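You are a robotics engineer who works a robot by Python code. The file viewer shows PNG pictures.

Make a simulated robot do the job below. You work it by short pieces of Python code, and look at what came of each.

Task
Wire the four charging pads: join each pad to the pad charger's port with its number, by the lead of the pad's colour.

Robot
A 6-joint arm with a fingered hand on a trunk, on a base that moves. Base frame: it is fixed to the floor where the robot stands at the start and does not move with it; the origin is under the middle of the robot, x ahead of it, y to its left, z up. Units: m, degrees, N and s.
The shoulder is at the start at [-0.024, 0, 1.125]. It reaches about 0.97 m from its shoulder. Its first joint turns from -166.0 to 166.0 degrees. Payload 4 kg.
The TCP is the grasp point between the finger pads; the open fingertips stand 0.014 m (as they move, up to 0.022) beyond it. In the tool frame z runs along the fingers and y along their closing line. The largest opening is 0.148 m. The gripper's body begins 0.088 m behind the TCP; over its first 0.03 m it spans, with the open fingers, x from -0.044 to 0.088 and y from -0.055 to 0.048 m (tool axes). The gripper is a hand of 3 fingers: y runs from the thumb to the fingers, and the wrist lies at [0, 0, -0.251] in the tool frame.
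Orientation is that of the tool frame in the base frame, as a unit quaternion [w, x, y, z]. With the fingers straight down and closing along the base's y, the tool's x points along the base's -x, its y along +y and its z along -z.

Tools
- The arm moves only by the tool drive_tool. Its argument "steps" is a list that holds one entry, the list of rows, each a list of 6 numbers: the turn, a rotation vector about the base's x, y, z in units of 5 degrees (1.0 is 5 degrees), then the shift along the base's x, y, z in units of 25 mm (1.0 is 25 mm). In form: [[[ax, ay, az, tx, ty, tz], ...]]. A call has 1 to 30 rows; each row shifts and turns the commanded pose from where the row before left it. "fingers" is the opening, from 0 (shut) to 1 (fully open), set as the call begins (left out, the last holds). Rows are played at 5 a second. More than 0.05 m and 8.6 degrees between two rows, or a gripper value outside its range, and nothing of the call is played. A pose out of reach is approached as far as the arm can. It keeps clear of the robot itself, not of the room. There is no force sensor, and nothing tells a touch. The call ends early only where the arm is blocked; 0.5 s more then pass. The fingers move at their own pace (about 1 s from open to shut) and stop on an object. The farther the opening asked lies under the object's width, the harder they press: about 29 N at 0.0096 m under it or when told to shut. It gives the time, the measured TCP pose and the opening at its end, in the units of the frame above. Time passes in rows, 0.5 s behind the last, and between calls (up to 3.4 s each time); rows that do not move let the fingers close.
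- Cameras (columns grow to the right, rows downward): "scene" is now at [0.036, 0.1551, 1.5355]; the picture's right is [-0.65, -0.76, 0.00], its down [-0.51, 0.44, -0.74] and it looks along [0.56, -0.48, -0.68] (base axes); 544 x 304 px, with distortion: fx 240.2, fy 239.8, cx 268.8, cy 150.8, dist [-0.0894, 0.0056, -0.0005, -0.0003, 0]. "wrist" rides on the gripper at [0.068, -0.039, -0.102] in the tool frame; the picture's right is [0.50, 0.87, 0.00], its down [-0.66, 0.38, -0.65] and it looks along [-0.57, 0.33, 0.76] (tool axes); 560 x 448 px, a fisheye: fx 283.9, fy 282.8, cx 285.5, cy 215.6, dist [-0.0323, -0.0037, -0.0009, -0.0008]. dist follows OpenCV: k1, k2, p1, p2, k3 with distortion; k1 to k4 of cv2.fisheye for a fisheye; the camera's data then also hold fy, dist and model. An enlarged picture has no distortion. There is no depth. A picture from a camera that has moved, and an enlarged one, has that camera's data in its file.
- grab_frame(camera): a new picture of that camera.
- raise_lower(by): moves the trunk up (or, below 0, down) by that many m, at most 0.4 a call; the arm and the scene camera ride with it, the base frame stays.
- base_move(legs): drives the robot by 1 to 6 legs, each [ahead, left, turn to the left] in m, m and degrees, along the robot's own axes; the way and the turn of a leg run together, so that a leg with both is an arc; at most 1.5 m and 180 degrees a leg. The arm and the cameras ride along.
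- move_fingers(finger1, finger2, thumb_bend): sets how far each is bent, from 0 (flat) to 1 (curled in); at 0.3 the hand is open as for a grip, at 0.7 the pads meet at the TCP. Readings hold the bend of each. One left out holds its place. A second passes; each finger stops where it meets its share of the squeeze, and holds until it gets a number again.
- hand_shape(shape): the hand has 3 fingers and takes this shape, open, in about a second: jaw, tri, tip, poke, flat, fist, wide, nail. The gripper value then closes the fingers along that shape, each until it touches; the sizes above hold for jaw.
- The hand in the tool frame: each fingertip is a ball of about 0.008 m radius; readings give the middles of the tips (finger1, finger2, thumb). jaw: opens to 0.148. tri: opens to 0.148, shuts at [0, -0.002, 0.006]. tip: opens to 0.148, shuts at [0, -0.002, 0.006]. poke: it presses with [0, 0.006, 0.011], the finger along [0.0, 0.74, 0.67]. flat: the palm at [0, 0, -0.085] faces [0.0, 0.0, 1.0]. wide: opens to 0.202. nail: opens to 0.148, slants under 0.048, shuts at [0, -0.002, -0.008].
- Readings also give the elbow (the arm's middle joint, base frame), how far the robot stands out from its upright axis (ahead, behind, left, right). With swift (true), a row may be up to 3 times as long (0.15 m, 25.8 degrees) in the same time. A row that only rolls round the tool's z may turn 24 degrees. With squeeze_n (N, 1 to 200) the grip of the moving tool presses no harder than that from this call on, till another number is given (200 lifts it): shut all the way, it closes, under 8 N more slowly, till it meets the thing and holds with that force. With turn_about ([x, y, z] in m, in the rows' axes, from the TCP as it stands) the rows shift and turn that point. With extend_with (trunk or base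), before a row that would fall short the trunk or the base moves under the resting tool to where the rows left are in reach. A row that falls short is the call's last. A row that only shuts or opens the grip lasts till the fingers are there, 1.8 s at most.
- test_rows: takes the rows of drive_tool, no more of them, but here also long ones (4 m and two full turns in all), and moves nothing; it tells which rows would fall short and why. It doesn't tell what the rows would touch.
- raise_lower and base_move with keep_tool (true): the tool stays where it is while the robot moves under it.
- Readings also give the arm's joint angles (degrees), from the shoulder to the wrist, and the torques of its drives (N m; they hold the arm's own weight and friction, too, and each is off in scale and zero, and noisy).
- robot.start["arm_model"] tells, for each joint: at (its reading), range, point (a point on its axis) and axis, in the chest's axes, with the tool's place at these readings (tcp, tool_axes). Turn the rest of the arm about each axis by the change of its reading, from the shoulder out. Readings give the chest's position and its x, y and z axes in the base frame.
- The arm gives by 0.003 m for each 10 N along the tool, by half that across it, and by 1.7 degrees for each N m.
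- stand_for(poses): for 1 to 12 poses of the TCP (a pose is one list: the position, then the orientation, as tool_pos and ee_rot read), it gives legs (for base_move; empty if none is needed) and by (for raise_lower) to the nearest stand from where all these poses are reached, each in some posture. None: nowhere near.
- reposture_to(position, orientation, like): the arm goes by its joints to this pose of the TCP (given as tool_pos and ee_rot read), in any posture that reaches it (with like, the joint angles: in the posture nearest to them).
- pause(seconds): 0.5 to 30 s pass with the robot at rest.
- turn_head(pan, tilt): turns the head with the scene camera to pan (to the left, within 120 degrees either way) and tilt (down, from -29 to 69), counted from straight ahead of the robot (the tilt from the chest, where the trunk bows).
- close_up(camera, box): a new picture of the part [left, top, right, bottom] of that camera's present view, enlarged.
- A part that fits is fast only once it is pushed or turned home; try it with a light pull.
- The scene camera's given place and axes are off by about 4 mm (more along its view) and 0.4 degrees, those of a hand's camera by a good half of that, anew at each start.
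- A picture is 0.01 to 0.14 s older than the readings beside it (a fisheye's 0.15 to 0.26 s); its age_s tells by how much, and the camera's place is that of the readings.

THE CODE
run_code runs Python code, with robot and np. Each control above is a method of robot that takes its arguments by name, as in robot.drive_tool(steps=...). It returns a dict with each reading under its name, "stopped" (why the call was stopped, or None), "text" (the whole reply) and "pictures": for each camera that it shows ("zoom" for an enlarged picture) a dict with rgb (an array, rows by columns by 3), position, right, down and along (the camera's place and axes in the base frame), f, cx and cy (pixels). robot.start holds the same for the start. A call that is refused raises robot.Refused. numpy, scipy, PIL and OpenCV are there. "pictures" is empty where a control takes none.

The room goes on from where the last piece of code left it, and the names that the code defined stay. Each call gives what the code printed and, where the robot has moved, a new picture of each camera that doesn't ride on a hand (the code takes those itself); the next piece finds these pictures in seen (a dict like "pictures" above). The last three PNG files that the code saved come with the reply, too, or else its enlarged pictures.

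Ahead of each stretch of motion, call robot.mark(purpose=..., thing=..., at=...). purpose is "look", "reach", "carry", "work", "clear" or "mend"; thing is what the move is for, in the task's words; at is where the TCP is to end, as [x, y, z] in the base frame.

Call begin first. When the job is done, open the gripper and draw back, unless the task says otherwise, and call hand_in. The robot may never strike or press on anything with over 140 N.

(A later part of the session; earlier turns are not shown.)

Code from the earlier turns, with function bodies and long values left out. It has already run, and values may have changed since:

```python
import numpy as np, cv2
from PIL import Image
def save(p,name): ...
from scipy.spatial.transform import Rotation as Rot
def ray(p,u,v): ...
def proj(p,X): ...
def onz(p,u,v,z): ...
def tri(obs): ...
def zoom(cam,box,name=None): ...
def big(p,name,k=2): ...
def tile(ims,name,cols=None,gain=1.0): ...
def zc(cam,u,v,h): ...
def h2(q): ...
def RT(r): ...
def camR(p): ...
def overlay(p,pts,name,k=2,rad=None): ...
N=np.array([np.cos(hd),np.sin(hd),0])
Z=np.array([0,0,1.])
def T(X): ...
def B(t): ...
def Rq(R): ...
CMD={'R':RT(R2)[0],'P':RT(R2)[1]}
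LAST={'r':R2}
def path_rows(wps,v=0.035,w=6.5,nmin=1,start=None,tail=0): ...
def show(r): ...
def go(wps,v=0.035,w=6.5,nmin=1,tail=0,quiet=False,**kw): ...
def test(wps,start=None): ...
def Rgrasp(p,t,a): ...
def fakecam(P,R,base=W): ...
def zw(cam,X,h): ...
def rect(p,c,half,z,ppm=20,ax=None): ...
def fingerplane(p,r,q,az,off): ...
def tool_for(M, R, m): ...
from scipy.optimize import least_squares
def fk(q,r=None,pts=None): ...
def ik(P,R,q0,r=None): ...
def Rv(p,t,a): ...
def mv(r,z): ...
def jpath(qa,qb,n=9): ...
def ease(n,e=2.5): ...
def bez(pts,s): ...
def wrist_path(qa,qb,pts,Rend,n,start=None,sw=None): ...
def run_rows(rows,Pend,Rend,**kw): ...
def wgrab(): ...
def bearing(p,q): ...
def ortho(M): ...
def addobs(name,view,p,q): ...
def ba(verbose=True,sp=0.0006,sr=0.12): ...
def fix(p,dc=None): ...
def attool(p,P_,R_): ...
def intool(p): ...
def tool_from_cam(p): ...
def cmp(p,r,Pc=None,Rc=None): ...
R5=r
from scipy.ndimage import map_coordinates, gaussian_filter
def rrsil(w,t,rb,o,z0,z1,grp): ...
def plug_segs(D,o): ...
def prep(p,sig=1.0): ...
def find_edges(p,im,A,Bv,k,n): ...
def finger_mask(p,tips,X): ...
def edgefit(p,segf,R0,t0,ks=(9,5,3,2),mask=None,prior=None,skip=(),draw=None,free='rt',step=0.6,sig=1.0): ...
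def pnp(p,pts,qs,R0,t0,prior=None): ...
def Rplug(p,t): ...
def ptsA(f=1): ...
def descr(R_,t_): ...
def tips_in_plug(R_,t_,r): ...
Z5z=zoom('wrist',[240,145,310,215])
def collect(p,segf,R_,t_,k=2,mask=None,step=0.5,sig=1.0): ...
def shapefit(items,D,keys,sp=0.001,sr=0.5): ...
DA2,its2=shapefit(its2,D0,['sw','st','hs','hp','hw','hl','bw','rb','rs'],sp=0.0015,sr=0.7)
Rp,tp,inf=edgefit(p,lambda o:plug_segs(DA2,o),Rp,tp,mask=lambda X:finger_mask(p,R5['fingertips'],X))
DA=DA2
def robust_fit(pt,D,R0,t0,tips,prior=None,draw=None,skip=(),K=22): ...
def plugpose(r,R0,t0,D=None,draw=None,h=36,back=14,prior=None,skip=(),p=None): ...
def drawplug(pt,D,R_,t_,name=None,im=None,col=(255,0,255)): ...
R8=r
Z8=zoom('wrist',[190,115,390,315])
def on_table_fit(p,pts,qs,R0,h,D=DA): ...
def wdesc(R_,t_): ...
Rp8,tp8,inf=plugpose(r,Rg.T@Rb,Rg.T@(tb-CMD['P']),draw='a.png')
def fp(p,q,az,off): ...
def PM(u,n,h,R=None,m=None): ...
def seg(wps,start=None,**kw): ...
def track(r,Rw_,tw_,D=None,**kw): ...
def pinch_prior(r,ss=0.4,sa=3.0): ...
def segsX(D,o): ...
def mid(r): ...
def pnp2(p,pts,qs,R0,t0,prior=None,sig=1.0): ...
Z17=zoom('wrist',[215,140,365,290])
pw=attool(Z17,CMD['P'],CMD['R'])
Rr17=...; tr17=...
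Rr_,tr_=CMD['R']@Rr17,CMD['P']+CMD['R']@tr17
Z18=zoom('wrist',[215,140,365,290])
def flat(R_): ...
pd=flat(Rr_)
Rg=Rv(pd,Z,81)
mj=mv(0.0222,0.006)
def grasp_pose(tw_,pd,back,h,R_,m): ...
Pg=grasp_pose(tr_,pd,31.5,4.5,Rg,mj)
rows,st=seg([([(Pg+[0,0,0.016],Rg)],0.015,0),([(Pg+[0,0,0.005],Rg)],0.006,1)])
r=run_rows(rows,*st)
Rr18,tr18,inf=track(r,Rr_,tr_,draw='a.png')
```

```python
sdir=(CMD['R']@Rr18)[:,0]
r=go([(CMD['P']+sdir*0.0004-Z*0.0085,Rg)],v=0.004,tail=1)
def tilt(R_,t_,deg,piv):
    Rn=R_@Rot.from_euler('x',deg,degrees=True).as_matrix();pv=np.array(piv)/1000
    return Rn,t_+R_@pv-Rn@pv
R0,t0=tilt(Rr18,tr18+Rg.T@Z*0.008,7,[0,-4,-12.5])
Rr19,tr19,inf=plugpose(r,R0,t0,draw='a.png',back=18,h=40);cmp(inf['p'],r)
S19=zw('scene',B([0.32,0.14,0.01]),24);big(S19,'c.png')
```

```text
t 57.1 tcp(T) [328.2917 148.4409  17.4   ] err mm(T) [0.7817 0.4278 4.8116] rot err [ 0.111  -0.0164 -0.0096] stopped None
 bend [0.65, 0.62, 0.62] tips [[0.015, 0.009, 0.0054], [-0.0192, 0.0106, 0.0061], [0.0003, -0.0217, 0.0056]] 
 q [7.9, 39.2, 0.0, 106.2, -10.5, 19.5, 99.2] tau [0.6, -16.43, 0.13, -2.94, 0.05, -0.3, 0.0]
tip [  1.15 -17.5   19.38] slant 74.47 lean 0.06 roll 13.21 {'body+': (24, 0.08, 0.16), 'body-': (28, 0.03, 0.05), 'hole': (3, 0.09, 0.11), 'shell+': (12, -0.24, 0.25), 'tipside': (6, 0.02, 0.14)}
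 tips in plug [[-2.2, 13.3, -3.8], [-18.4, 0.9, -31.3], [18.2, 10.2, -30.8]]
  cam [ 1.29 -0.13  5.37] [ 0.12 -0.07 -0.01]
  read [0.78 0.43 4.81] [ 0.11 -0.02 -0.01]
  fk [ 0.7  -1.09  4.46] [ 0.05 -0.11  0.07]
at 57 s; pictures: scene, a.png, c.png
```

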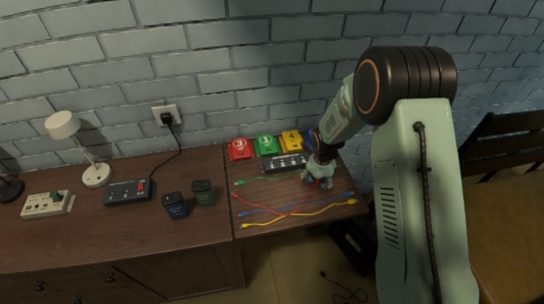

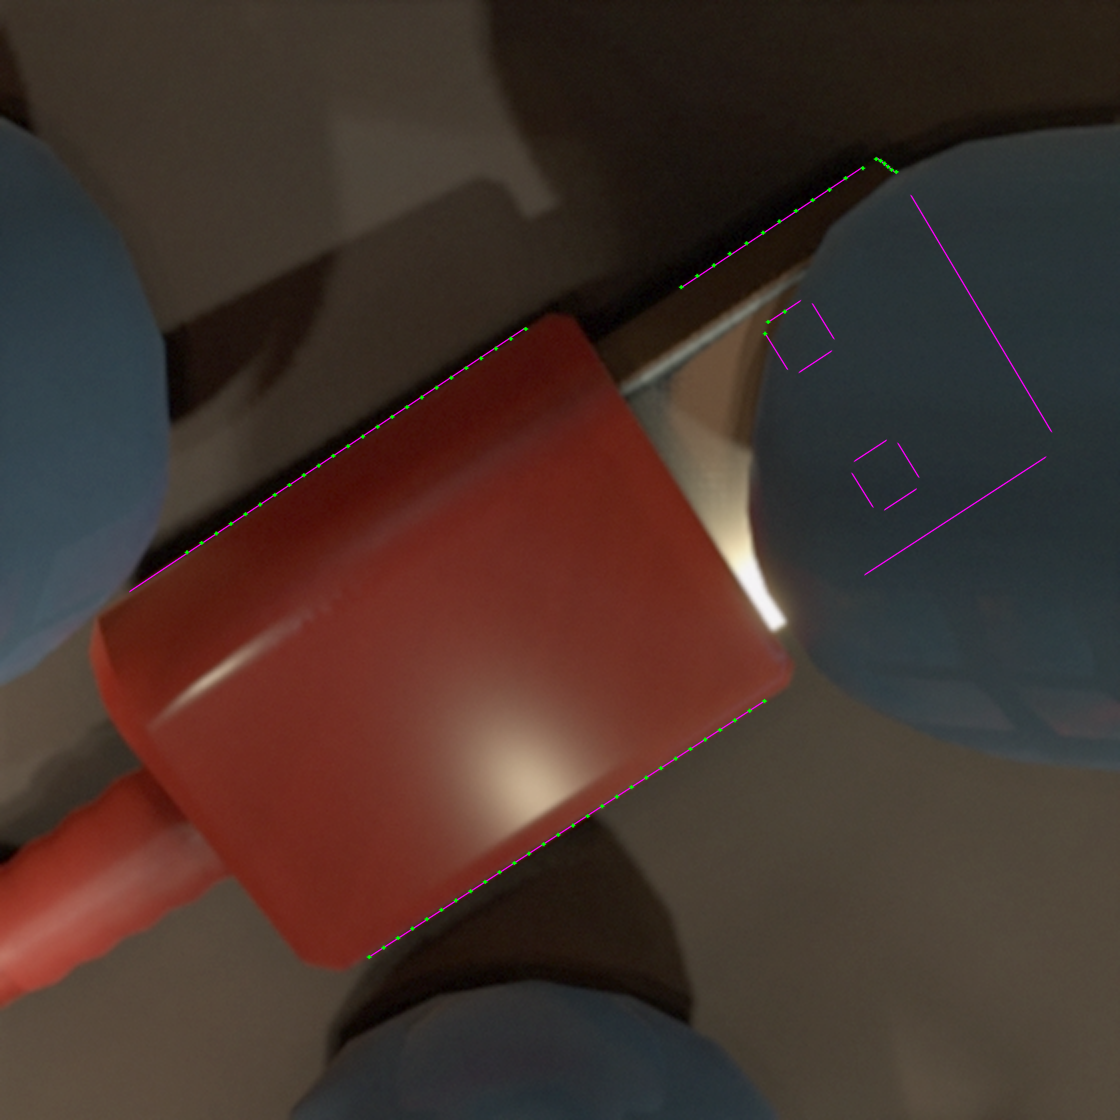

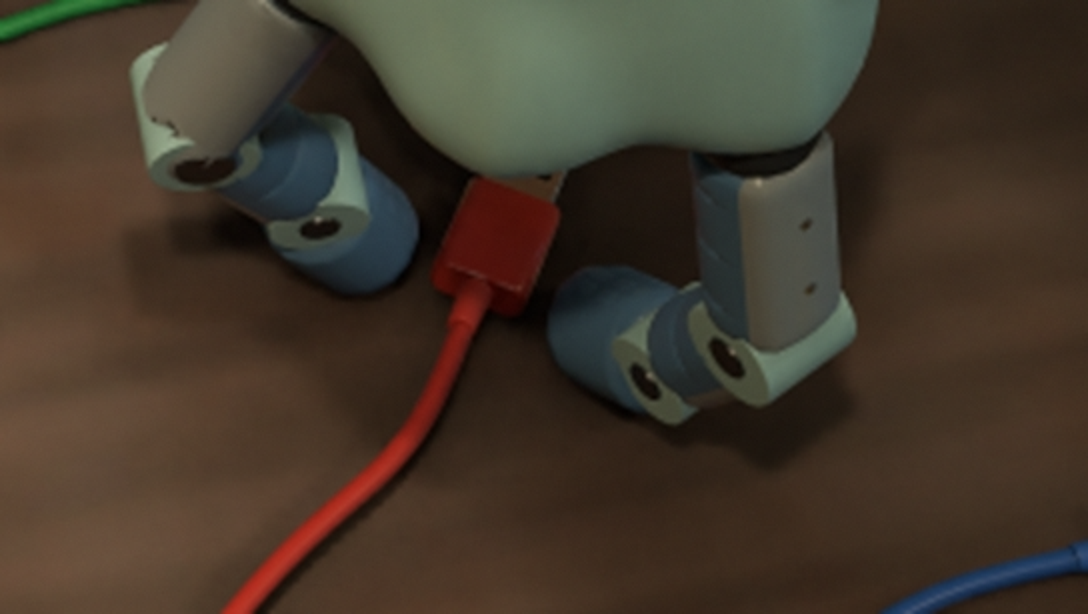

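```python
from scipy.spatial import ConvexHull
def ringpts(w,t,rb,z,n=7):
    rb=max(rb,0.01)
    return [[sx*(w-rb)+rb*np.cos(a),sy*(t-rb)+rb*np.sin(a),z] for k,(sx,sy) in enumerate([(1,1),(-1,1),(-1,-1),(1,-1)]) for a in np.linspace(k*np.pi/2,(k+1)*np.pi/2,n)]
def parts(D):
    l=D['sl'];L=l+D['bl'];cf=D.get('cf',0.6);cr=D.get('cr',0.9)
    body=ringpts(D['bw']-cf,D['bt']-cf,D['rb']-cf,-l)+ringpts(D['bw'],D['bt'],D['rb'],-l-cf)+ringpts(D['bw'],D['bt'],D['rb'],-L+cr)+ringpts(D['bw']-cr,D['bt']-cr,D['rb']-cr,-L)
    shell=ringpts(D['sw'],D['st'],D['rs'],0)+ringpts(D['sw'],D['st'],D['rs'],-l)
    r0,r1,rl=D.get('r0',2.7),D.get('r1',2.3),D.get('rl',9.0)
    rel=ringpts(r0,r0,r0,-L)+ringpts(r1,r1,r1,-L-rl)
    return {'body':np.array(body),'shell':np.array(shell),'rel':np.array(rel)}
def inside(D,X,part):
    l=D['sl'];L=l+D['bl']
    def rr(w,t,rb): 
        q=np.abs(X[...,:2])-[w-rb,t-rb];return np.linalg.norm(np.maximum(q,0),axis=-1)<rb
    if part=='body': return rr(D['bw']+.1,D['bt']+.1,D['rb'])&(X[...,2]<-l+.1)&(X[...,2]>-L-.1)
    if part=='shell': return rr(D['sw']+.1,D['st']+.1,D['rs'])&(X[...,2]<0)&(X[...,2]>-l)
    return (np.linalg.norm(X[...,:2],axis=-1)<2.9)&(X[...,2]<-L)&(X[...,2]>-L-25)
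def outline(D,o,step=0.7):
    """short model segments on the visible outline, as index/weight recipes"""
    PP=parts(D);d=np.array([0,0,-17.])-o;d/=np.linalg.norm(d);e1=np.cross(d,[0.3,0.2,1]);e1/=np.linalg.norm(e1);e2=np.cross(d,e1);out=[]
    for nm,P_ in PP.items():
        V=P_-o;q=np.stack([V@e1,V@e2],1)/(V@d)[:,None];hv=ConvexHull(q).vertices
        for i,j in zip(hv,np.roll(hv,-1)):
            Ln=np.linalg.norm(q[i]-q[j])*np.linalg.norm(o)
            if Ln<1.2: continue
            if nm=='shell' and P_[i,2]<-1 and P_[j,2]<-1: continue
            if nm=='rel' and abs(P_[i,2]-P_[j,2])<1: continue
            n=max(1,int((Ln-0.6)/step))
            for s in (np.arange(n)+.5)/n:
                s=0.3/Ln+s*(1-0.6/Ln);X=P_[i]*(1-s)+P_[j]*s
                u_=(o-X)/np.linalg.norm(o-X);ry=X+u_*np.arange(0.3,40,0.5)[:,None]
                if any(inside(D,ry,k).any() for k in PP if k!=nm): continue
                if nm=='body' and inside(D,X-u_*np.arange(0.3,40,0.5)[:,None],'rel').any(): continue
                out.append((nm,i,j,s))
    return out
def extra_segs(D,o):
    S=[s for s in plug_segs(D,o) if s[2] in('hole','tip')]
    return S
def model_pts(D,rec,o):
    PP=parts(D);ex=extra_segs(D,o);M=[];Tg=[]
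    for nm,i,j,s in rec:
        a,b=(PP[nm][i],PP[nm][j]) if nm in PP else (np.array(ex[i][0],float),np.array(ex[i][1],float))
        M.append(a*(1-s)+b*s);Tg.append((b-a)/np.linalg.norm(b-a))
    return np.array(M)/1000,np.array(Tg)
def recipes(D,o):
    rec=outline(D,o)
    for i,(a,b,g) in enumerate(extra_segs(D,o)):
        if g=='tip' and o[2]<0: continue
        n=3 if g=='hole' else 12
        rec+=[(g,i,0,s) for s in np.linspace(0.05,0.95,n)]
    return rec
def search(p,im,X,Tg,k):
    q=proj(p,X);tg=proj(p,X+Tg*1e-4)-q;tg/=np.linalg.norm(tg,axis=1)[:,None];nr=np.stack([-tg[:,1],tg[:,0]],1)
    ks=np.arange(-k-1,k+1.01,0.25);kk=ks[2:-2]
    g=q[:,None,None,:]+ks[None,:,None,None]*nr[:,None,None,:]+np.array([-2,-1,0,1,2.])[None,None,:,None]*tg[:,None,None,:]
    pr=np.stack([map_coordinates(im[c],[g[...,1],g[...,0]],order=1,mode='nearest').mean(2) for c in range(3)],-1)
    G=np.linalg.norm(pr[:,4:]-pr[:,:-4],axis=-1);Q=np.zeros_like(q);ok=np.zeros(len(q),bool)
    for i,gr in enumerate(G):
        if not(5<q[i,0]<im.shape[2]-6 and 5<q[i,1]<im.shape[1]-6): continue
        pk=np.where((gr[1:-1]>=gr[:-2])&(gr[1:-1]>gr[2:])&(gr[1:-1]>0.004))[0]+1
        if not len(pk): continue
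        j=pk[np.argmax(gr[pk]**0.7*np.exp(-0.5*(kk[pk]/(k*0.8))**2))]
        m=np.abs(kk-kk[j])<1.1;w_=np.clip(gr[m]-0.7*gr[j],0,None);Q[i]=q[i]+nr[i]*(kk[m]*w_).sum()/w_.sum();ok[i]=True
    return Q,nr,ok
def fmask(p,tips,X):
    o=p['position'];d=X-o;L=np.linalg.norm(d,axis=1);d=d/L[:,None];hid=np.zeros(len(X),bool)
    for t,az in zip(tips,(30,150,-90)):
        t=np.array(t);e=np.array([np.cos(np.radians(az)),np.sin(np.radians(az)),0]);sl=np.radians(np.clip(45+(0.006-t[2])*1700,40,85));ax=e*np.sin(sl)-Z*np.cos(sl);do=e*np.cos(sl)+Z*np.sin(sl)
        for c,rad in ((t+do*0.001,0.0092),(t+ax*0.005+do*0.002,0.0108),(t+ax*0.012+do*0.002,0.0113),(t+ax*0.02+do*0.002,0.0118)):
            s=d@(c-o);hid|=(s<L+0.002)&(np.linalg.norm(o+s[:,None]*d-c,axis=1)<rad)
    return hid
def ofit(p,D,R0,t0,tips=None,ks=(12,7,4,2.5,2),prior=None,im=None,hide=None):
    im=prep(p) if im is None else im;R_,t_=R0.copy(),np.array(t0,float)
    for k in ks:
        o=R_.T@(p['position']-t_)*1000;rec=recipes(D,o);M,Tg=model_pts(D,rec,o);X=t_+M@R_.T
        Q,Nn,ok=search(p,im,X,Tg@R_.T,k);vis=~fmask(p,tips,X) if tips is not None else np.ones(len(X),bool)
        if hide: vis&=~hide(proj(p,X))
        if k>8: vis&=np.array([x[0]!='hole' for x in rec])
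        ok&=vis;wt=np.array([0.5 if x[0]=='rel' else 1.0 for x in rec])[ok]
        def f(x):
            Rr=Rot.from_rotvec(x[3:]).as_matrix()@R_;tt=t_+x[:3];e=((proj(p,tt+M[ok]@Rr.T)-Q[ok])*Nn[ok]).sum(1)
            sc=max(0.7,k/4);e=wt*sc*np.sign(e)*np.sqrt(np.log1p((e/sc)**2))/1.5
            return np.concatenate([e,prior(Rr,tt) if prior else [],x[:3]/0.01,x[3:]/0.3])
        s=least_squares(f,np.zeros(6),x_scale=[1e-3]*3+[1e-2]*3);R_=Rot.from_rotvec(s.x[3:]).as_matrix()@R_;t_=t_+s.x[:3]
    e=((proj(p,t_+M@R_.T)-Q)*Nn).sum(1)
    return R_,t_,dict(rec=rec,M=M,Q=Q,Nn=Nn,ok=ok,vis=vis,e=e,score=float(np.exp(-(e[ok]/0.9)**2).sum()),nvis=int(vis.sum()),sd=np.sqrt(np.diag(np.linalg.inv(s.jac.T@s.jac))))
def odraw(p,R_,t_,inf,name=None,g=0.65):
    vis=cv2.resize(np.clip(255*(p['rgb']/255.)**g,0,255).astype(np.uint8),None,fx=2,fy=2,interpolation=cv2.INTER_CUBIC)
    for q,ok,v,e in zip(proj(p,t_+inf['M']@R_.T),inf['ok'],inf['vis'],inf['e']):
        col=(0,255,0) if ok and abs(e)<1 else ((255,160,0) if v else (255,0,255))
        cv2.circle(vis,tuple((((q+.5)*2-.5)*16).astype(int).tolist()),26,col,-1,cv2.LINE_AA,4)
    if name: Image.fromarray(vis).save(name)
    return vis
def oshape(items,D,keys,sp=0.0015,sr=0.7):
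    D=dict(D);items=[list(i) for i in items]
    for it in range(3):
        obs=[]
        for itx in items:
            p,R_,t_,tips,Rw_,tw_=itx
            R_,t_,inf=ofit(p,D,R_,t_,tips,ks=(5,3) if it==0 else (2.5,),prior=lambda Rr,tt:list((tt-tw_)/sp)+list(np.degrees(Rot.from_matrix(Rr@Rw_.T).as_rotvec())/sr));itx[1],itx[2]=R_,t_;obs.append(inf)
        def f(x):
            Dx=dict(D);Dx.update({k:x[i] for i,k in enumerate(keys)});res=[]
            for j,(p,R_,t_,tips,Rw_,tw_) in enumerate(items):
                y=x[len(keys)+6*j:len(keys)+6*j+6];Rr=Rot.from_rotvec(y[3:]/100).as_matrix()@R_;tt=t_+y[:3]/1000;ob=obs[j];ok=ob['ok']
                M,_=model_pts(Dx,ob['rec'],R_.T@(p['position']-t_)*1000)
                e=((proj(p,tt+M[ok]@Rr.T)-ob['Q'][ok])*ob['Nn'][ok]).sum(1)
                res+=list(0.7*np.sign(e)*np.sqrt(np.log1p((e/0.7)**2)))+list((tt-tw_)/sp)+list(np.degrees(Rot.from_matrix(Rr@Rw_.T).as_rotvec())/sr)
            return np.array(res+[(x[i]-D[k])/0.3 for i,k in enumerate(keys)])
        s=least_squares(f,np.concatenate([[D[k] for k in keys],np.zeros(6*len(items))]),max_nfev=8)
        D.update({k:float(s.x[i]) for i,k in enumerate(keys)})
        for j,itx in enumerate(items):
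            y=s.x[len(keys)+6*j:len(keys)+6*j+6];itx[1]=Rot.from_rotvec(y[3:]/100).as_matrix()@itx[1];itx[2]=itx[2]+y[:3]/1000
    print({k:round(D[k],3) for k in keys},[(round(o['score']),o['nvis']) for o in obs])
    return D,items,obs
DA3=dict(DA,cf=0.6,cr=0.9,r0=2.7,r1=2.3,rl=9.0)
it3=[(i[0],i[1],i[2],None,i[4],i[5]) for i in its2[:6]]
it3.append((intool(Z5z),Rp,tp,R5['fingertips'],Rp,tp));it3.append((intool(Z17),Rr17,tr17,[[0.0202, 0.0114, 0.0046], [-0.0064, 0.004, -0.0071], [0.0001, -0.008, -0.0083]],Rr17,tr17))
p8=intool(Z8);it3.append((p8,Rp8,tp8,R8['fingertips'],Rp8,tp8))
import time;t0_=time.time()
DA3,it3,ob3=oshape(it3,DA3,['sw','st','sl','hs','hp','bw','bt','bl','rb','cf','cr','r0','r1']);print(time.time()-t0_)
tile([cv2.resize(odraw(it3[k][0],it3[k][1],it3[k][2],ob3[k]),(900,900),interpolation=cv2.INTER_AREA) for k in (0,4,6,7)],'a.png',2)
Z19=inf['p'];_=wgrab()
```

```text
{'sw': 5.97, 'st': 2.179, 'sl': 12.028, 'hs': 2.999, 'hp': 5.794, 'bw': 7.745, 'bt': 3.927, 'bl': 20.867, 'rb': 2.22, 'cf': 0.476, 'cr': 0.916, 'r0': 2.65, 'r1': 2.233} [(150, 168), (138, 168), (138, 169), (101, 132), (119, 134), (83, 133), (110, 155), (92, 104), (118, 129)]
93.45738005638123
at 57 s; pictures: a.png
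```

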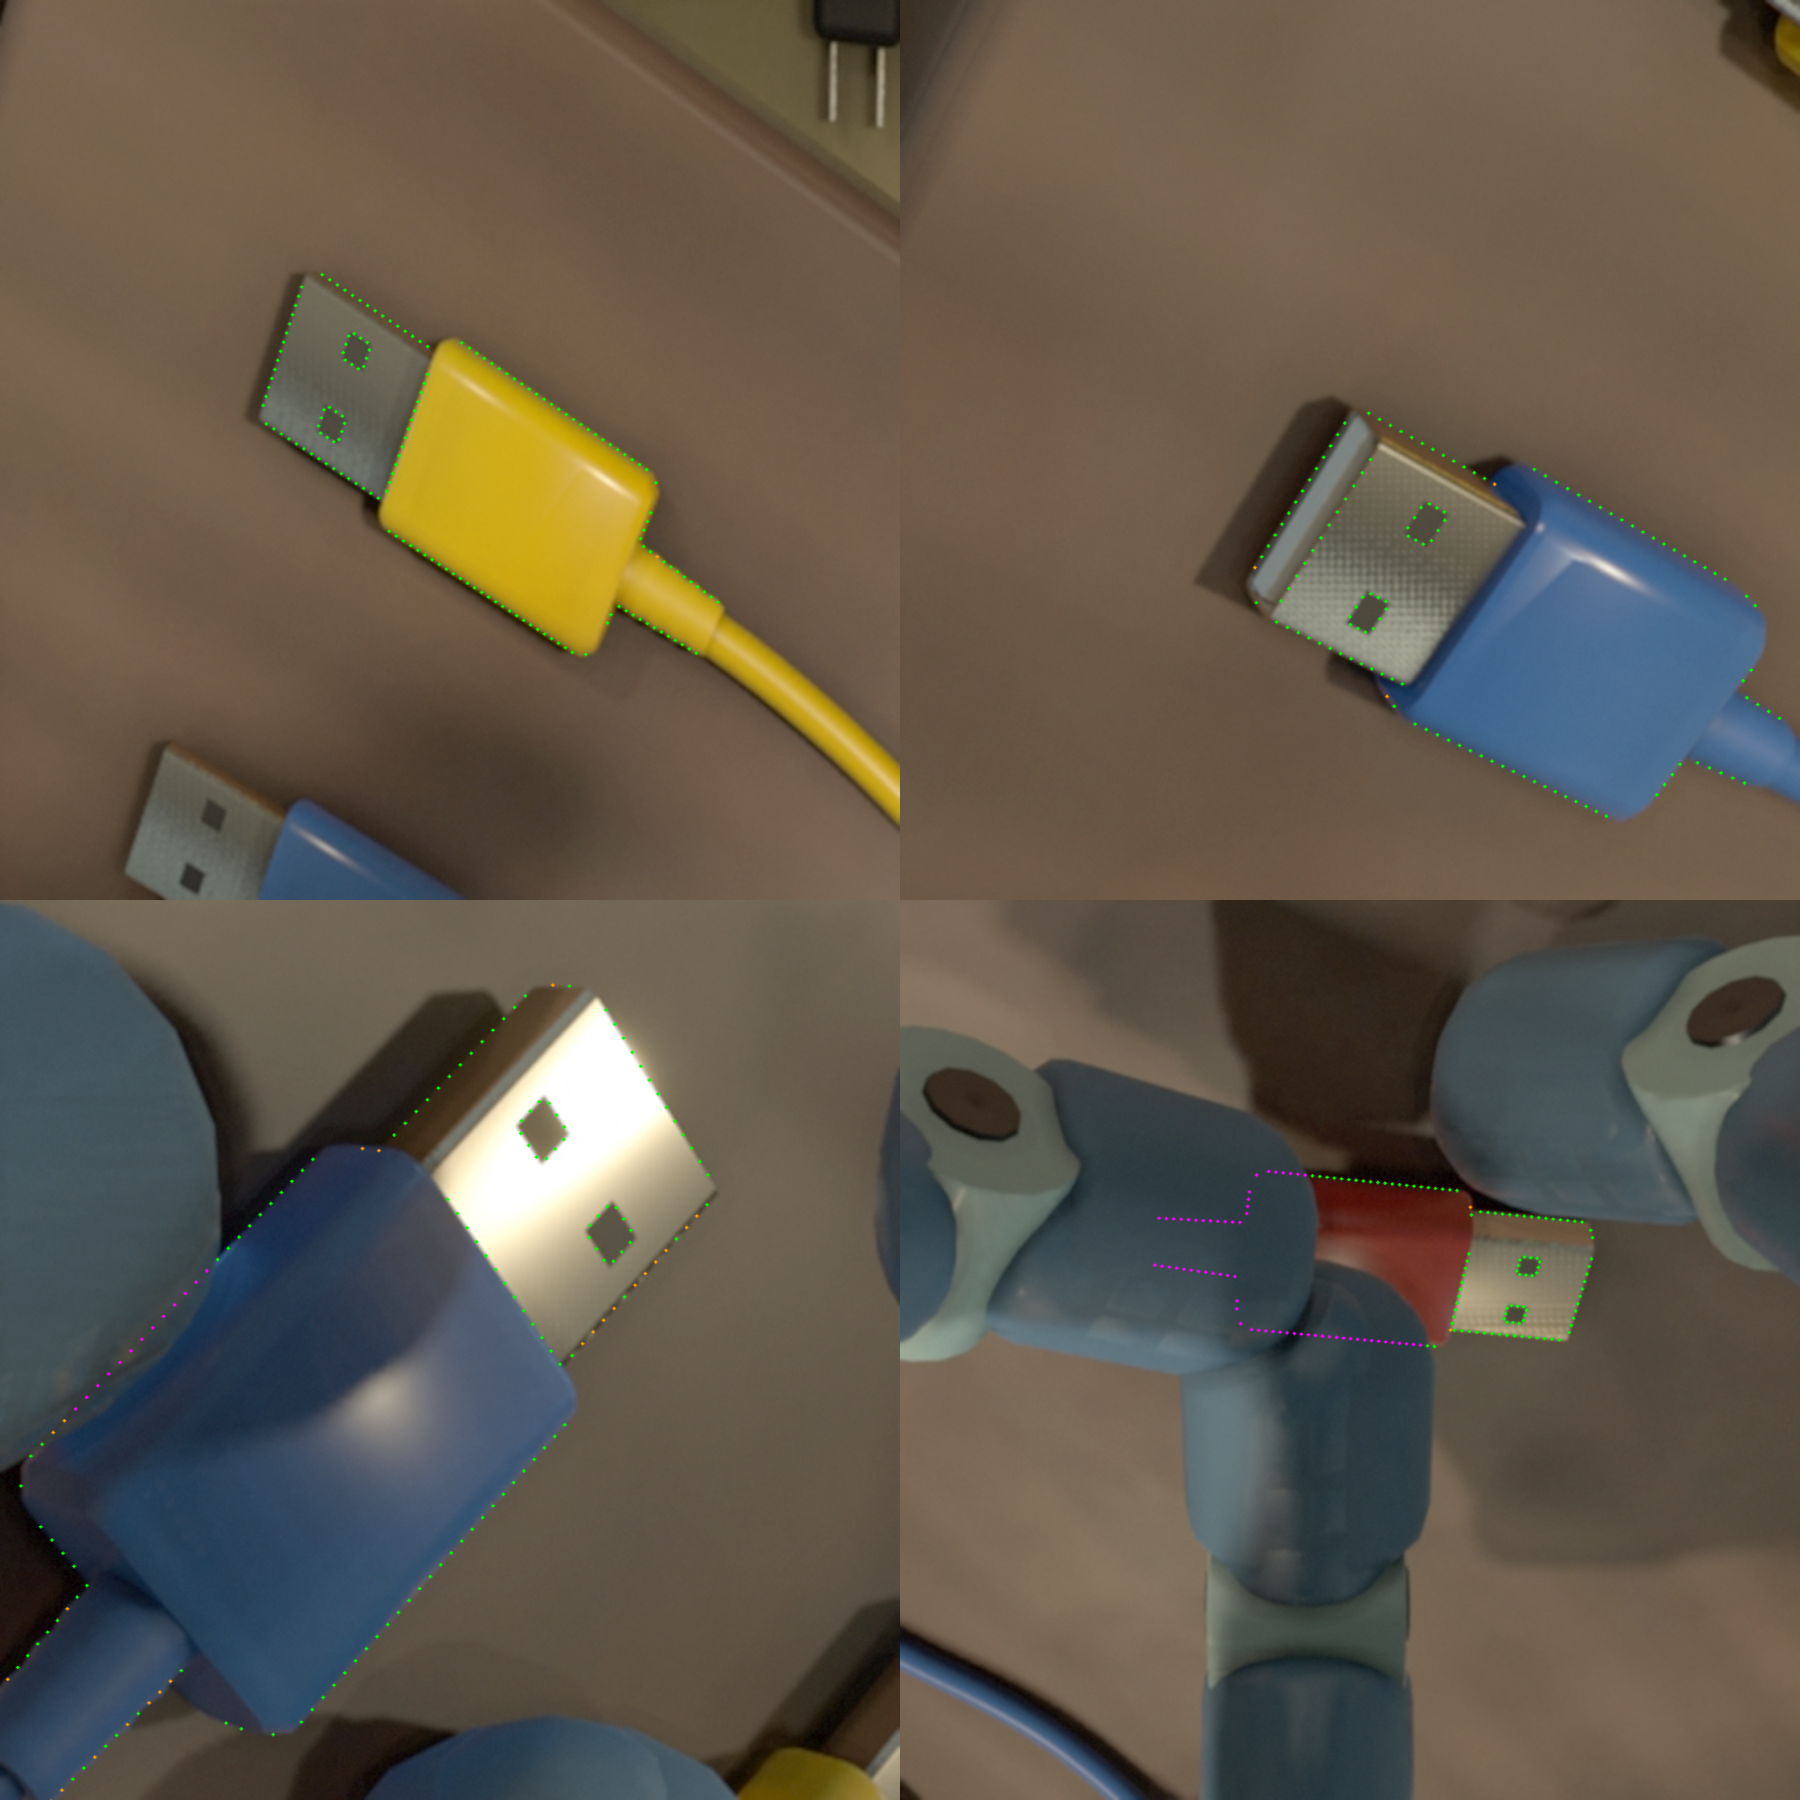

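```python
DA=dict(DA3,sw=6.0,st=2.22,sl=12.0)
def pose(r,R0,t0,D=None,draw='a.png',h=40,back=18,prior=None,p=None,starts=None,sr=4.0,hide=None):
    D=D or DA
    if p is None:
        q=proj(intool(wgrab()),t0-R0[:,2]*back/1000)[0];p=zoom('wrist',[q[0]-h,q[1]-h,q[0]+h,q[1]+h])
    pt=intool(p);im=prep(pt);best=None;tips=r['fingertips']
    for R1_,t1_ in (starts or [(R0,t0)]):
        vd=t1_-pt['position'];vd/=np.linalg.norm(vd)
        pr=lambda Rr,tt:list(np.degrees(Rot.from_matrix(Rr@R1_.T).as_rotvec())/(sr/4))+[(tt-t1_)@vd/0.001]+(list(prior(Rr,tt)) if prior else [])
        pr2=lambda Rr,tt:list(np.degrees(Rot.from_matrix(Rr@R1_.T).as_rotvec())/sr)+(list(prior(Rr,tt)) if prior else [])
        for dx,dy in [(0,0),(1,0),(-1,0),(0,1),(0,-1)]:
            try:
                R_,t_,inf=ofit(pt,D,R1_,t1_+0.0012*(dx*pt['right']+dy*pt['down']),tips,ks=(24,14,9),prior=pr,im=im,hide=hide)
                R_,t_,inf=ofit(pt,D,R_,t_,tips,ks=(7,4,2.5,2),prior=pr2,im=im,hide=hide)
            except Exception as e: continue
            inf['q']=inf['score']-0.3*inf['nvis']
            if best is None or inf['q']>best[2]['q']: best=(R_,t_,inf)
            if inf['score']>0.72*inf['nvis']: break
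        if best and best[2]['score']>0.72*best[2]['nvis']: break
    R_,t_,inf=best;inf['p']=p;odraw(pt,R_,t_,inf,draw)
    print(descr(R_,t_),'score %d/%d'%(inf['score'],inf['nvis']),'sd',(inf['sd'][:3]*1000).round(2),np.degrees(inf['sd'][3:]).round(1));print(' tips in plug',tips_in_plug(R_,t_,r).round(1).tolist())
    return R_,t_,inf
t0_=time.time()
R0,t0=tilt(Rr18,tr18+Rg.T@Z*0.0055,5,[0,-4,-12.5])
Rr19,tr19,inf=pose(r,R0,t0);print(time.time()-t0_)
print(wdesc(CMD['R']@Rr19,CMD['P']+CMD['R']@tr19))
```

```text
tip [  0.36 -17.78  17.65] slant 74.64 lean 0.24 roll -0.84 score 89/107 sd [0.36 0.19 0.62] [1.1 1.2 0.4]
 tips in plug [[0.2, 11.7, -3.5], [-18.5, 3.7, -31.0], [19.2, 3.8, -30.6]]
3.3541104793548584
tip [340.18 163.9   -2.07] axis [ 0.609  0.785 -0.111] (yaw 52.2) top [0.079 0.079 0.994]
at 57 s; pictures: a.png
```

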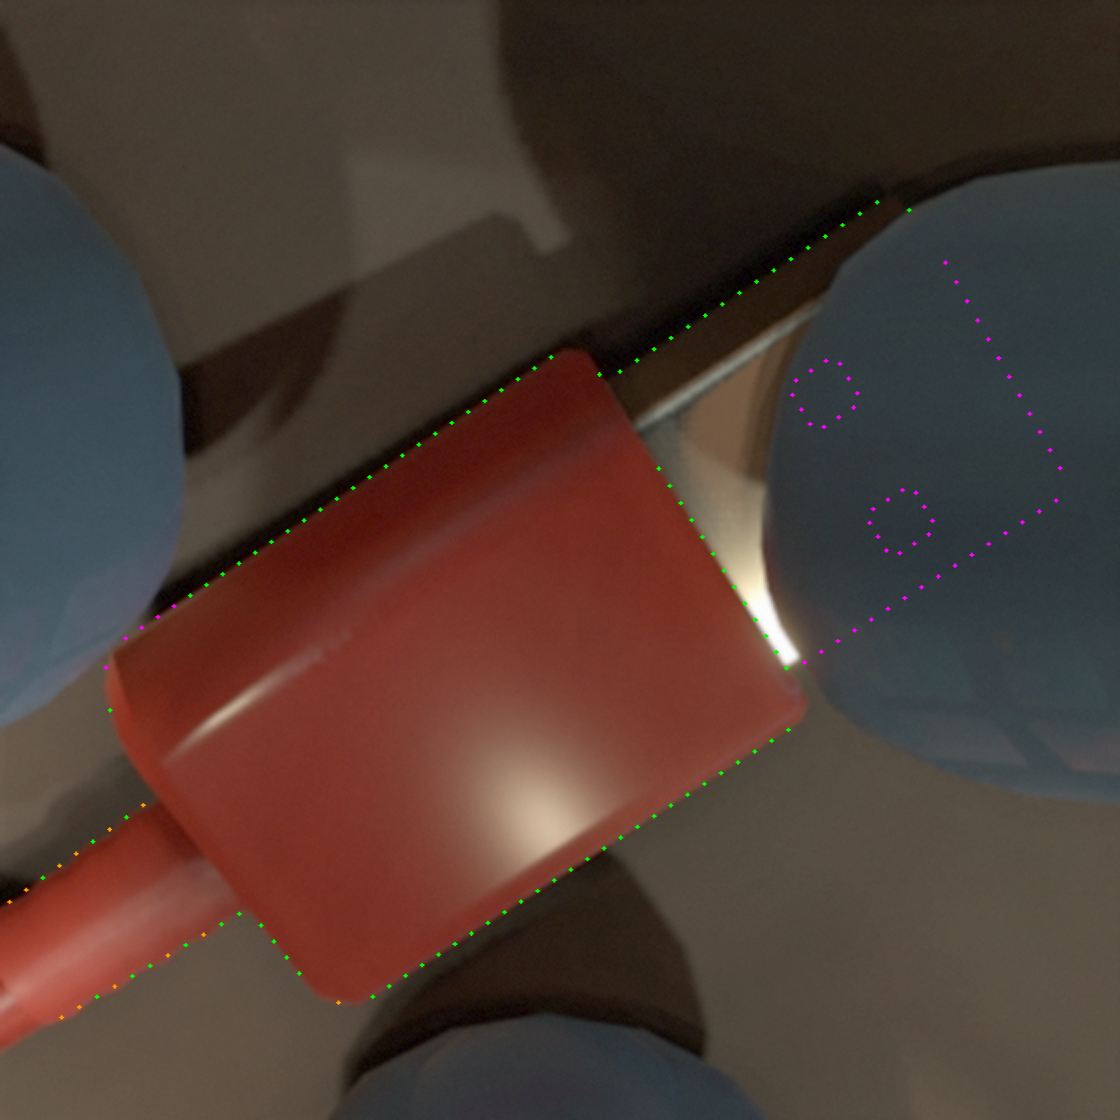

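```python
M=CMD['P']+CMD['R']@mj;Rg=Rv(pd,Z,82.5)
r=go([(tool_for(M+Z*0.0015,Rg,mj),Rg)],squeeze_n=8)
r=robot.move_fingers(finger2=0.72,thumb_bend=0.72);LAST['r']=r;show(r)
Rr20,tr20,inf=pose(r,Rr19,tr19)
```

```text
t 57.8 tcp(T) [328.3953 148.7863  17.8   ] err mm(T) [0.7652 0.6169 3.9766] rot err [ 0.3    -0.1046  0.2416] stopped None
 bend [0.65, 0.62, 0.63] tips [[0.0146, 0.0087, 0.0058], [-0.0201, 0.0097, 0.0056], [0.0001, -0.0226, 0.0061]] 
 q [8.2, 39.5, 0.0, 105.1, -7.3, 21.2, 95.7] tau [0.23, -15.75, 0.2, -1.46, 0.06, -0.04, -0.03]
t 58.7 tcp(T) [326.9474 149.0756  17.8   ] err mm(T) [-0.6827  0.9062  3.9766] rot err [0.4108 0.0324 0.0286] stopped None
 bend [0.65, 0.63, 0.64] tips [[0.0146, 0.0087, 0.0058], [-0.0183, 0.01, 0.0054], [0.0007, -0.0217, 0.0084]] 
 q [8.2, 39.4, 0.0, 105.2, -6.9, 21.1, 95.4] tau [2.98, -15.35, 0.32, -2.26, -0.28, 0.04, -0.11]
tip [  1.49 -18.27  18.55] slant 74.58 lean 0.20 roll -0.78 score 77/103 sd [0.57 0.29 0.94] [1.4 1.8 0.4]
 tips in plug [[1.4, 11.9, -4.6], [-16.4, 5.2, -31.5], [20.6, 1.9, -30.3]]
at 59 s; pictures: scene, a.png
```

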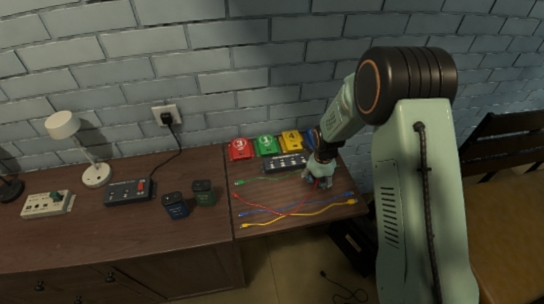

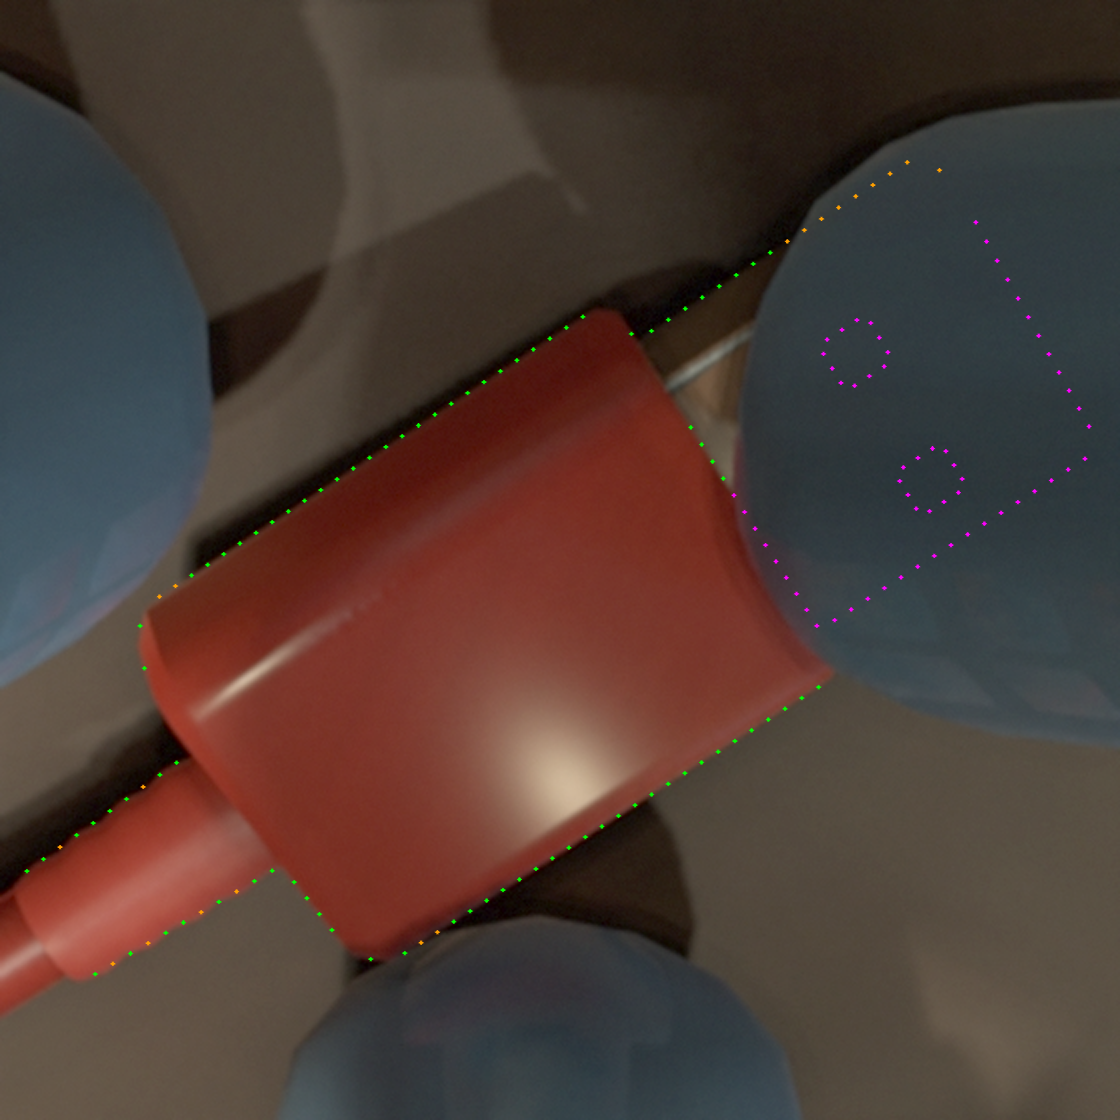

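```python
r=go([(CMD['P']+Z*0.002,Rg)],tail=2)
Rr20,tr20,inf=pose(r,Rr20,tr20)
```

```text
t 59.6 tcp(T) [328.1882 148.0955  18.3   ] err mm(T) [ 0.5581 -0.0739  2.4766] rot err [0.2906 0.0094 0.2472] stopped None
 bend [0.65, 0.63, 0.65] tips [[0.0155, 0.0102, 0.0062], [-0.0183, 0.01, 0.0054], [-0.0008, -0.0192, 0.007]] 
 q [8.2, 39.3, 0.0, 105.4, -7.2, 21.2, 95.6] tau [2.4, -18.36, 0.61, -3.46, -0.08, -0.19, -0.09]
tip [  1.21 -18.66  18.88] slant 74.31 lean 0.45 roll -0.19 score 82/102 sd [0.37 0.2  0.63] [1.3 1.3 0.4]
 tips in plug [[0.1, 12.2, -3.6], [-16.8, 5.1, -31.9], [17.2, 3.5, -31.2]]
at 60 s; pictures: scene, a.png
```

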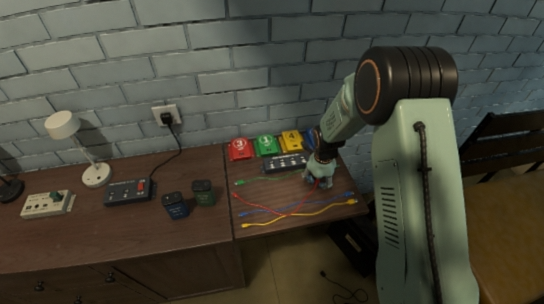

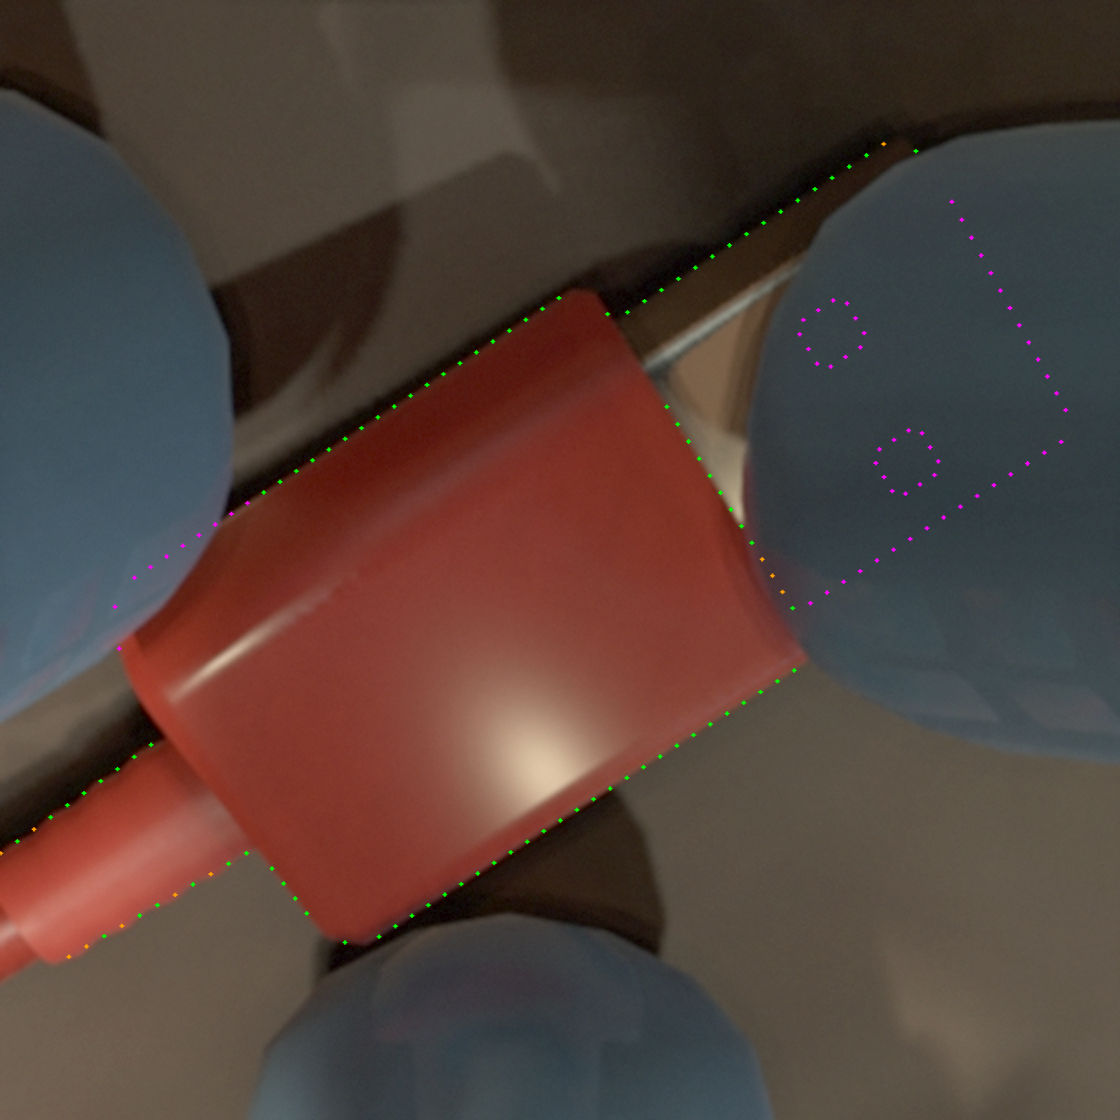

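```python
robot.mark(purpose='carry',thing='wide plug of the red lead',at=list(map(float,CMD['P']+Z*0.022)))
r=go([(CMD['P']+Z*0.022,Rg)],v=0.008,tail=0)
Rr21,tr21,inf=pose(r,Rr20,tr20)
S21=zw('scene',B([0.32,0.14,0.025]),20);big(S21,'c.png')
```

```text
t 61.1 tcp(T) [329.2961 146.8657  40.2   ] err mm(T) [ 1.666  -1.3037  2.3766] rot err [ 0.1892 -0.1072  0.1248] stopped None
 bend [0.64, 0.63, 0.66] tips [[0.0145, 0.0126, 0.0061], [-0.0183, 0.01, 0.0054], [0.0001, -0.0177, 0.0071]] 
 q [8.3, 36.6, 0.0, 105.8, -6.7, 23.4, 95.0] tau [1.51, -19.72, 0.16, -4.42, -0.13, -0.26, -0.03]
tip [  1.58 -20.63  14.71] slant 75.23 lean 3.83 roll -0.24 score 20/104 sd [1.23 0.64 2.14] [2.9 3.4 1.4]
 tips in plug [[-2.3, 7.9, -3.8], [-18.4, 1.1, -31.7], [14.9, -0.2, -31.4]]
at 61 s; pictures: scene, a.png, c.png
```

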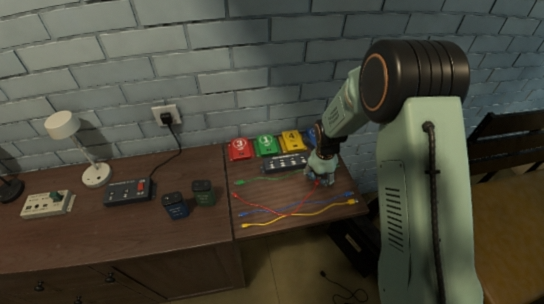

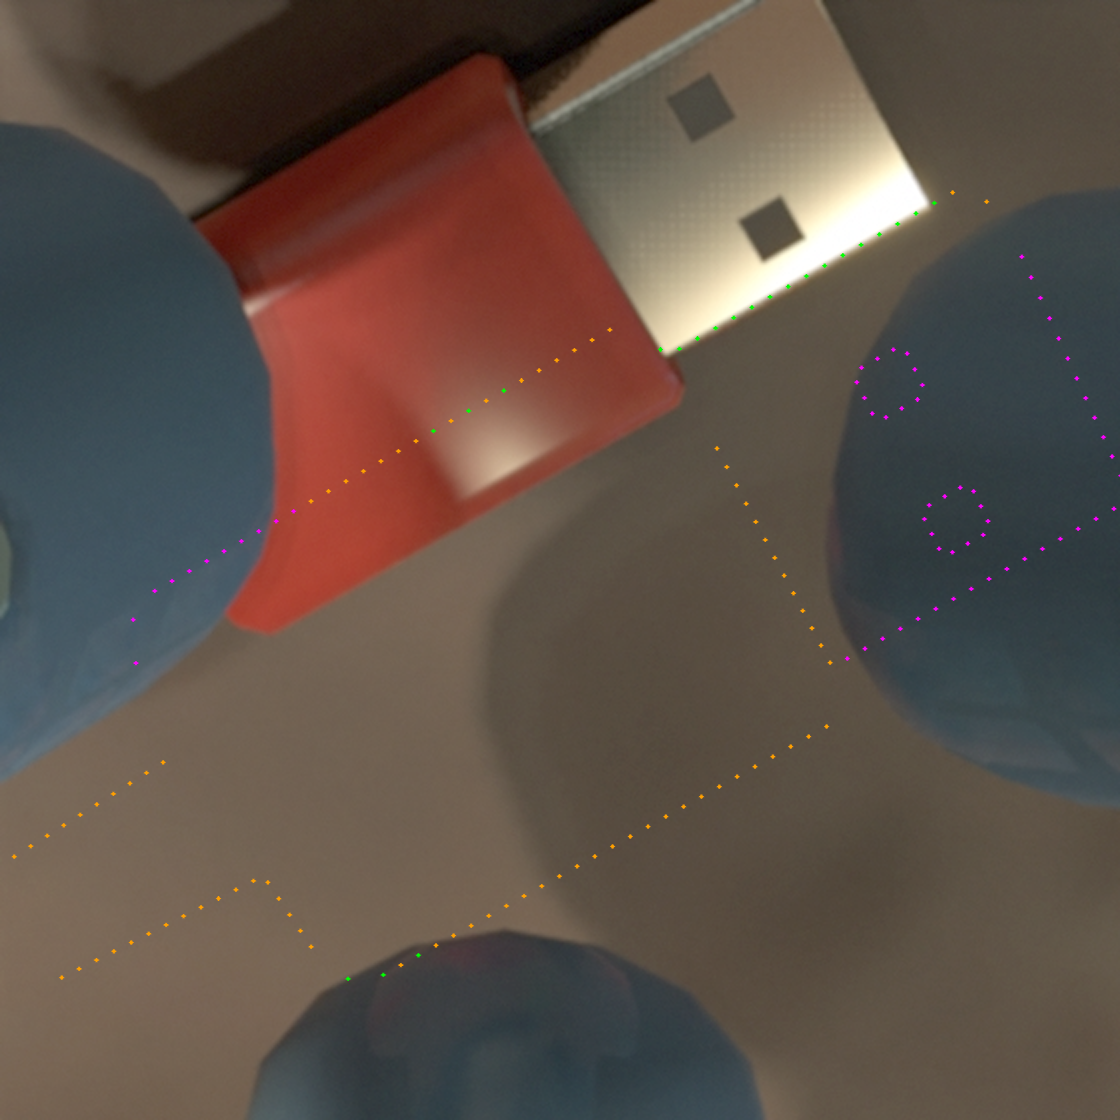

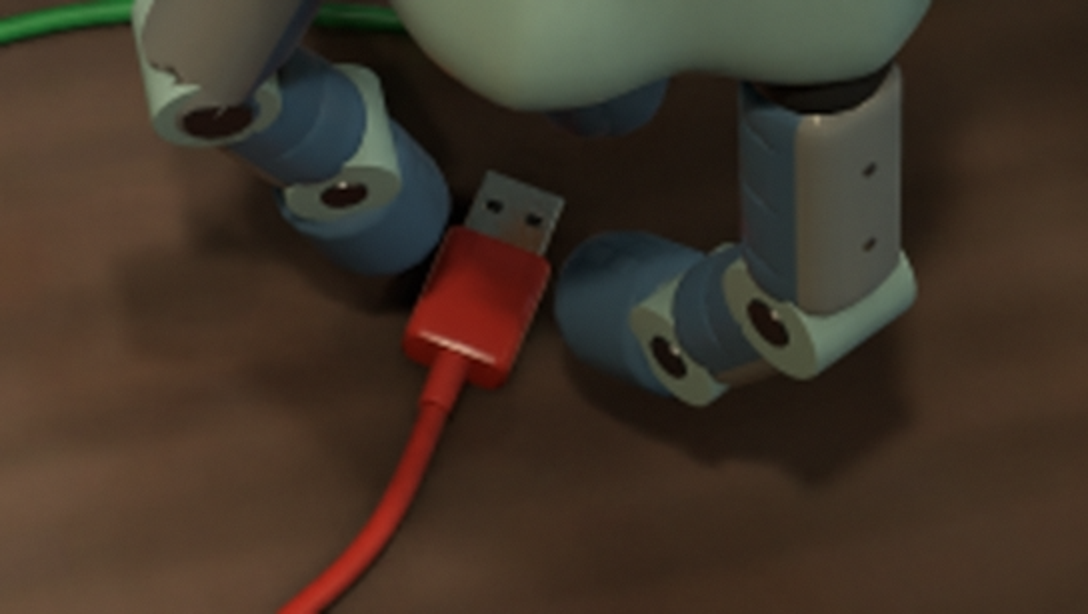

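```python
robot.mark(purpose='mend',thing='wide plug of the red lead',at=list(map(float,CMD['P']-Z*0.02)))
r=robot.move_fingers(finger1=0.658,finger2=0.625,thumb_bend=0.625);LAST['r']=r;show(r)
Rr22,tr22,inf=pose(r,CMD['R'].T@Rr_,CMD['R'].T@(B([0.340,0.1645,0.0015])-CMD['P']),back=14)
Rr_,tr_=CMD['R']@Rr22,CMD['P']+CMD['R']@tr22;print(wdesc(Rr_,tr_))
```

```text
t 62.0 tcp(T) [329.5166 146.8286  39.7   ] err mm(T) [ 1.8865 -1.3408  1.8766] rot err [ 0.0658 -0.0027  0.1253] stopped None
 bend [0.65, 0.62, 0.63] tips [[0.0152, 0.0085, 0.0062], [-0.0188, 0.0107, 0.0062], [0.0005, -0.0231, 0.0054]] 
 q [8.3, 36.7, 0.0, 105.8, -6.7, 23.4, 95.0] tau [1.73, -20.2, 0.37, -4.31, -0.04, -0.39, -0.09]
tip [ -0.18 -15.54  37.52] slant 81.33 lean 0.96 roll -0.39 score 92/125 sd [0.14 0.11 0.34] [1.  0.7 0.3]
 tips in plug [[0.2, 31.2, -2.9], [-19.2, 27.1, -30.6], [19.7, 27.6, -31.5]]
tip [339.86 164.38   2.65] axis [ 0.622  0.782 -0.02 ] (yaw 51.5) top [0.018 0.012 1.   ]
at 62 s; pictures: scene, a.png
```

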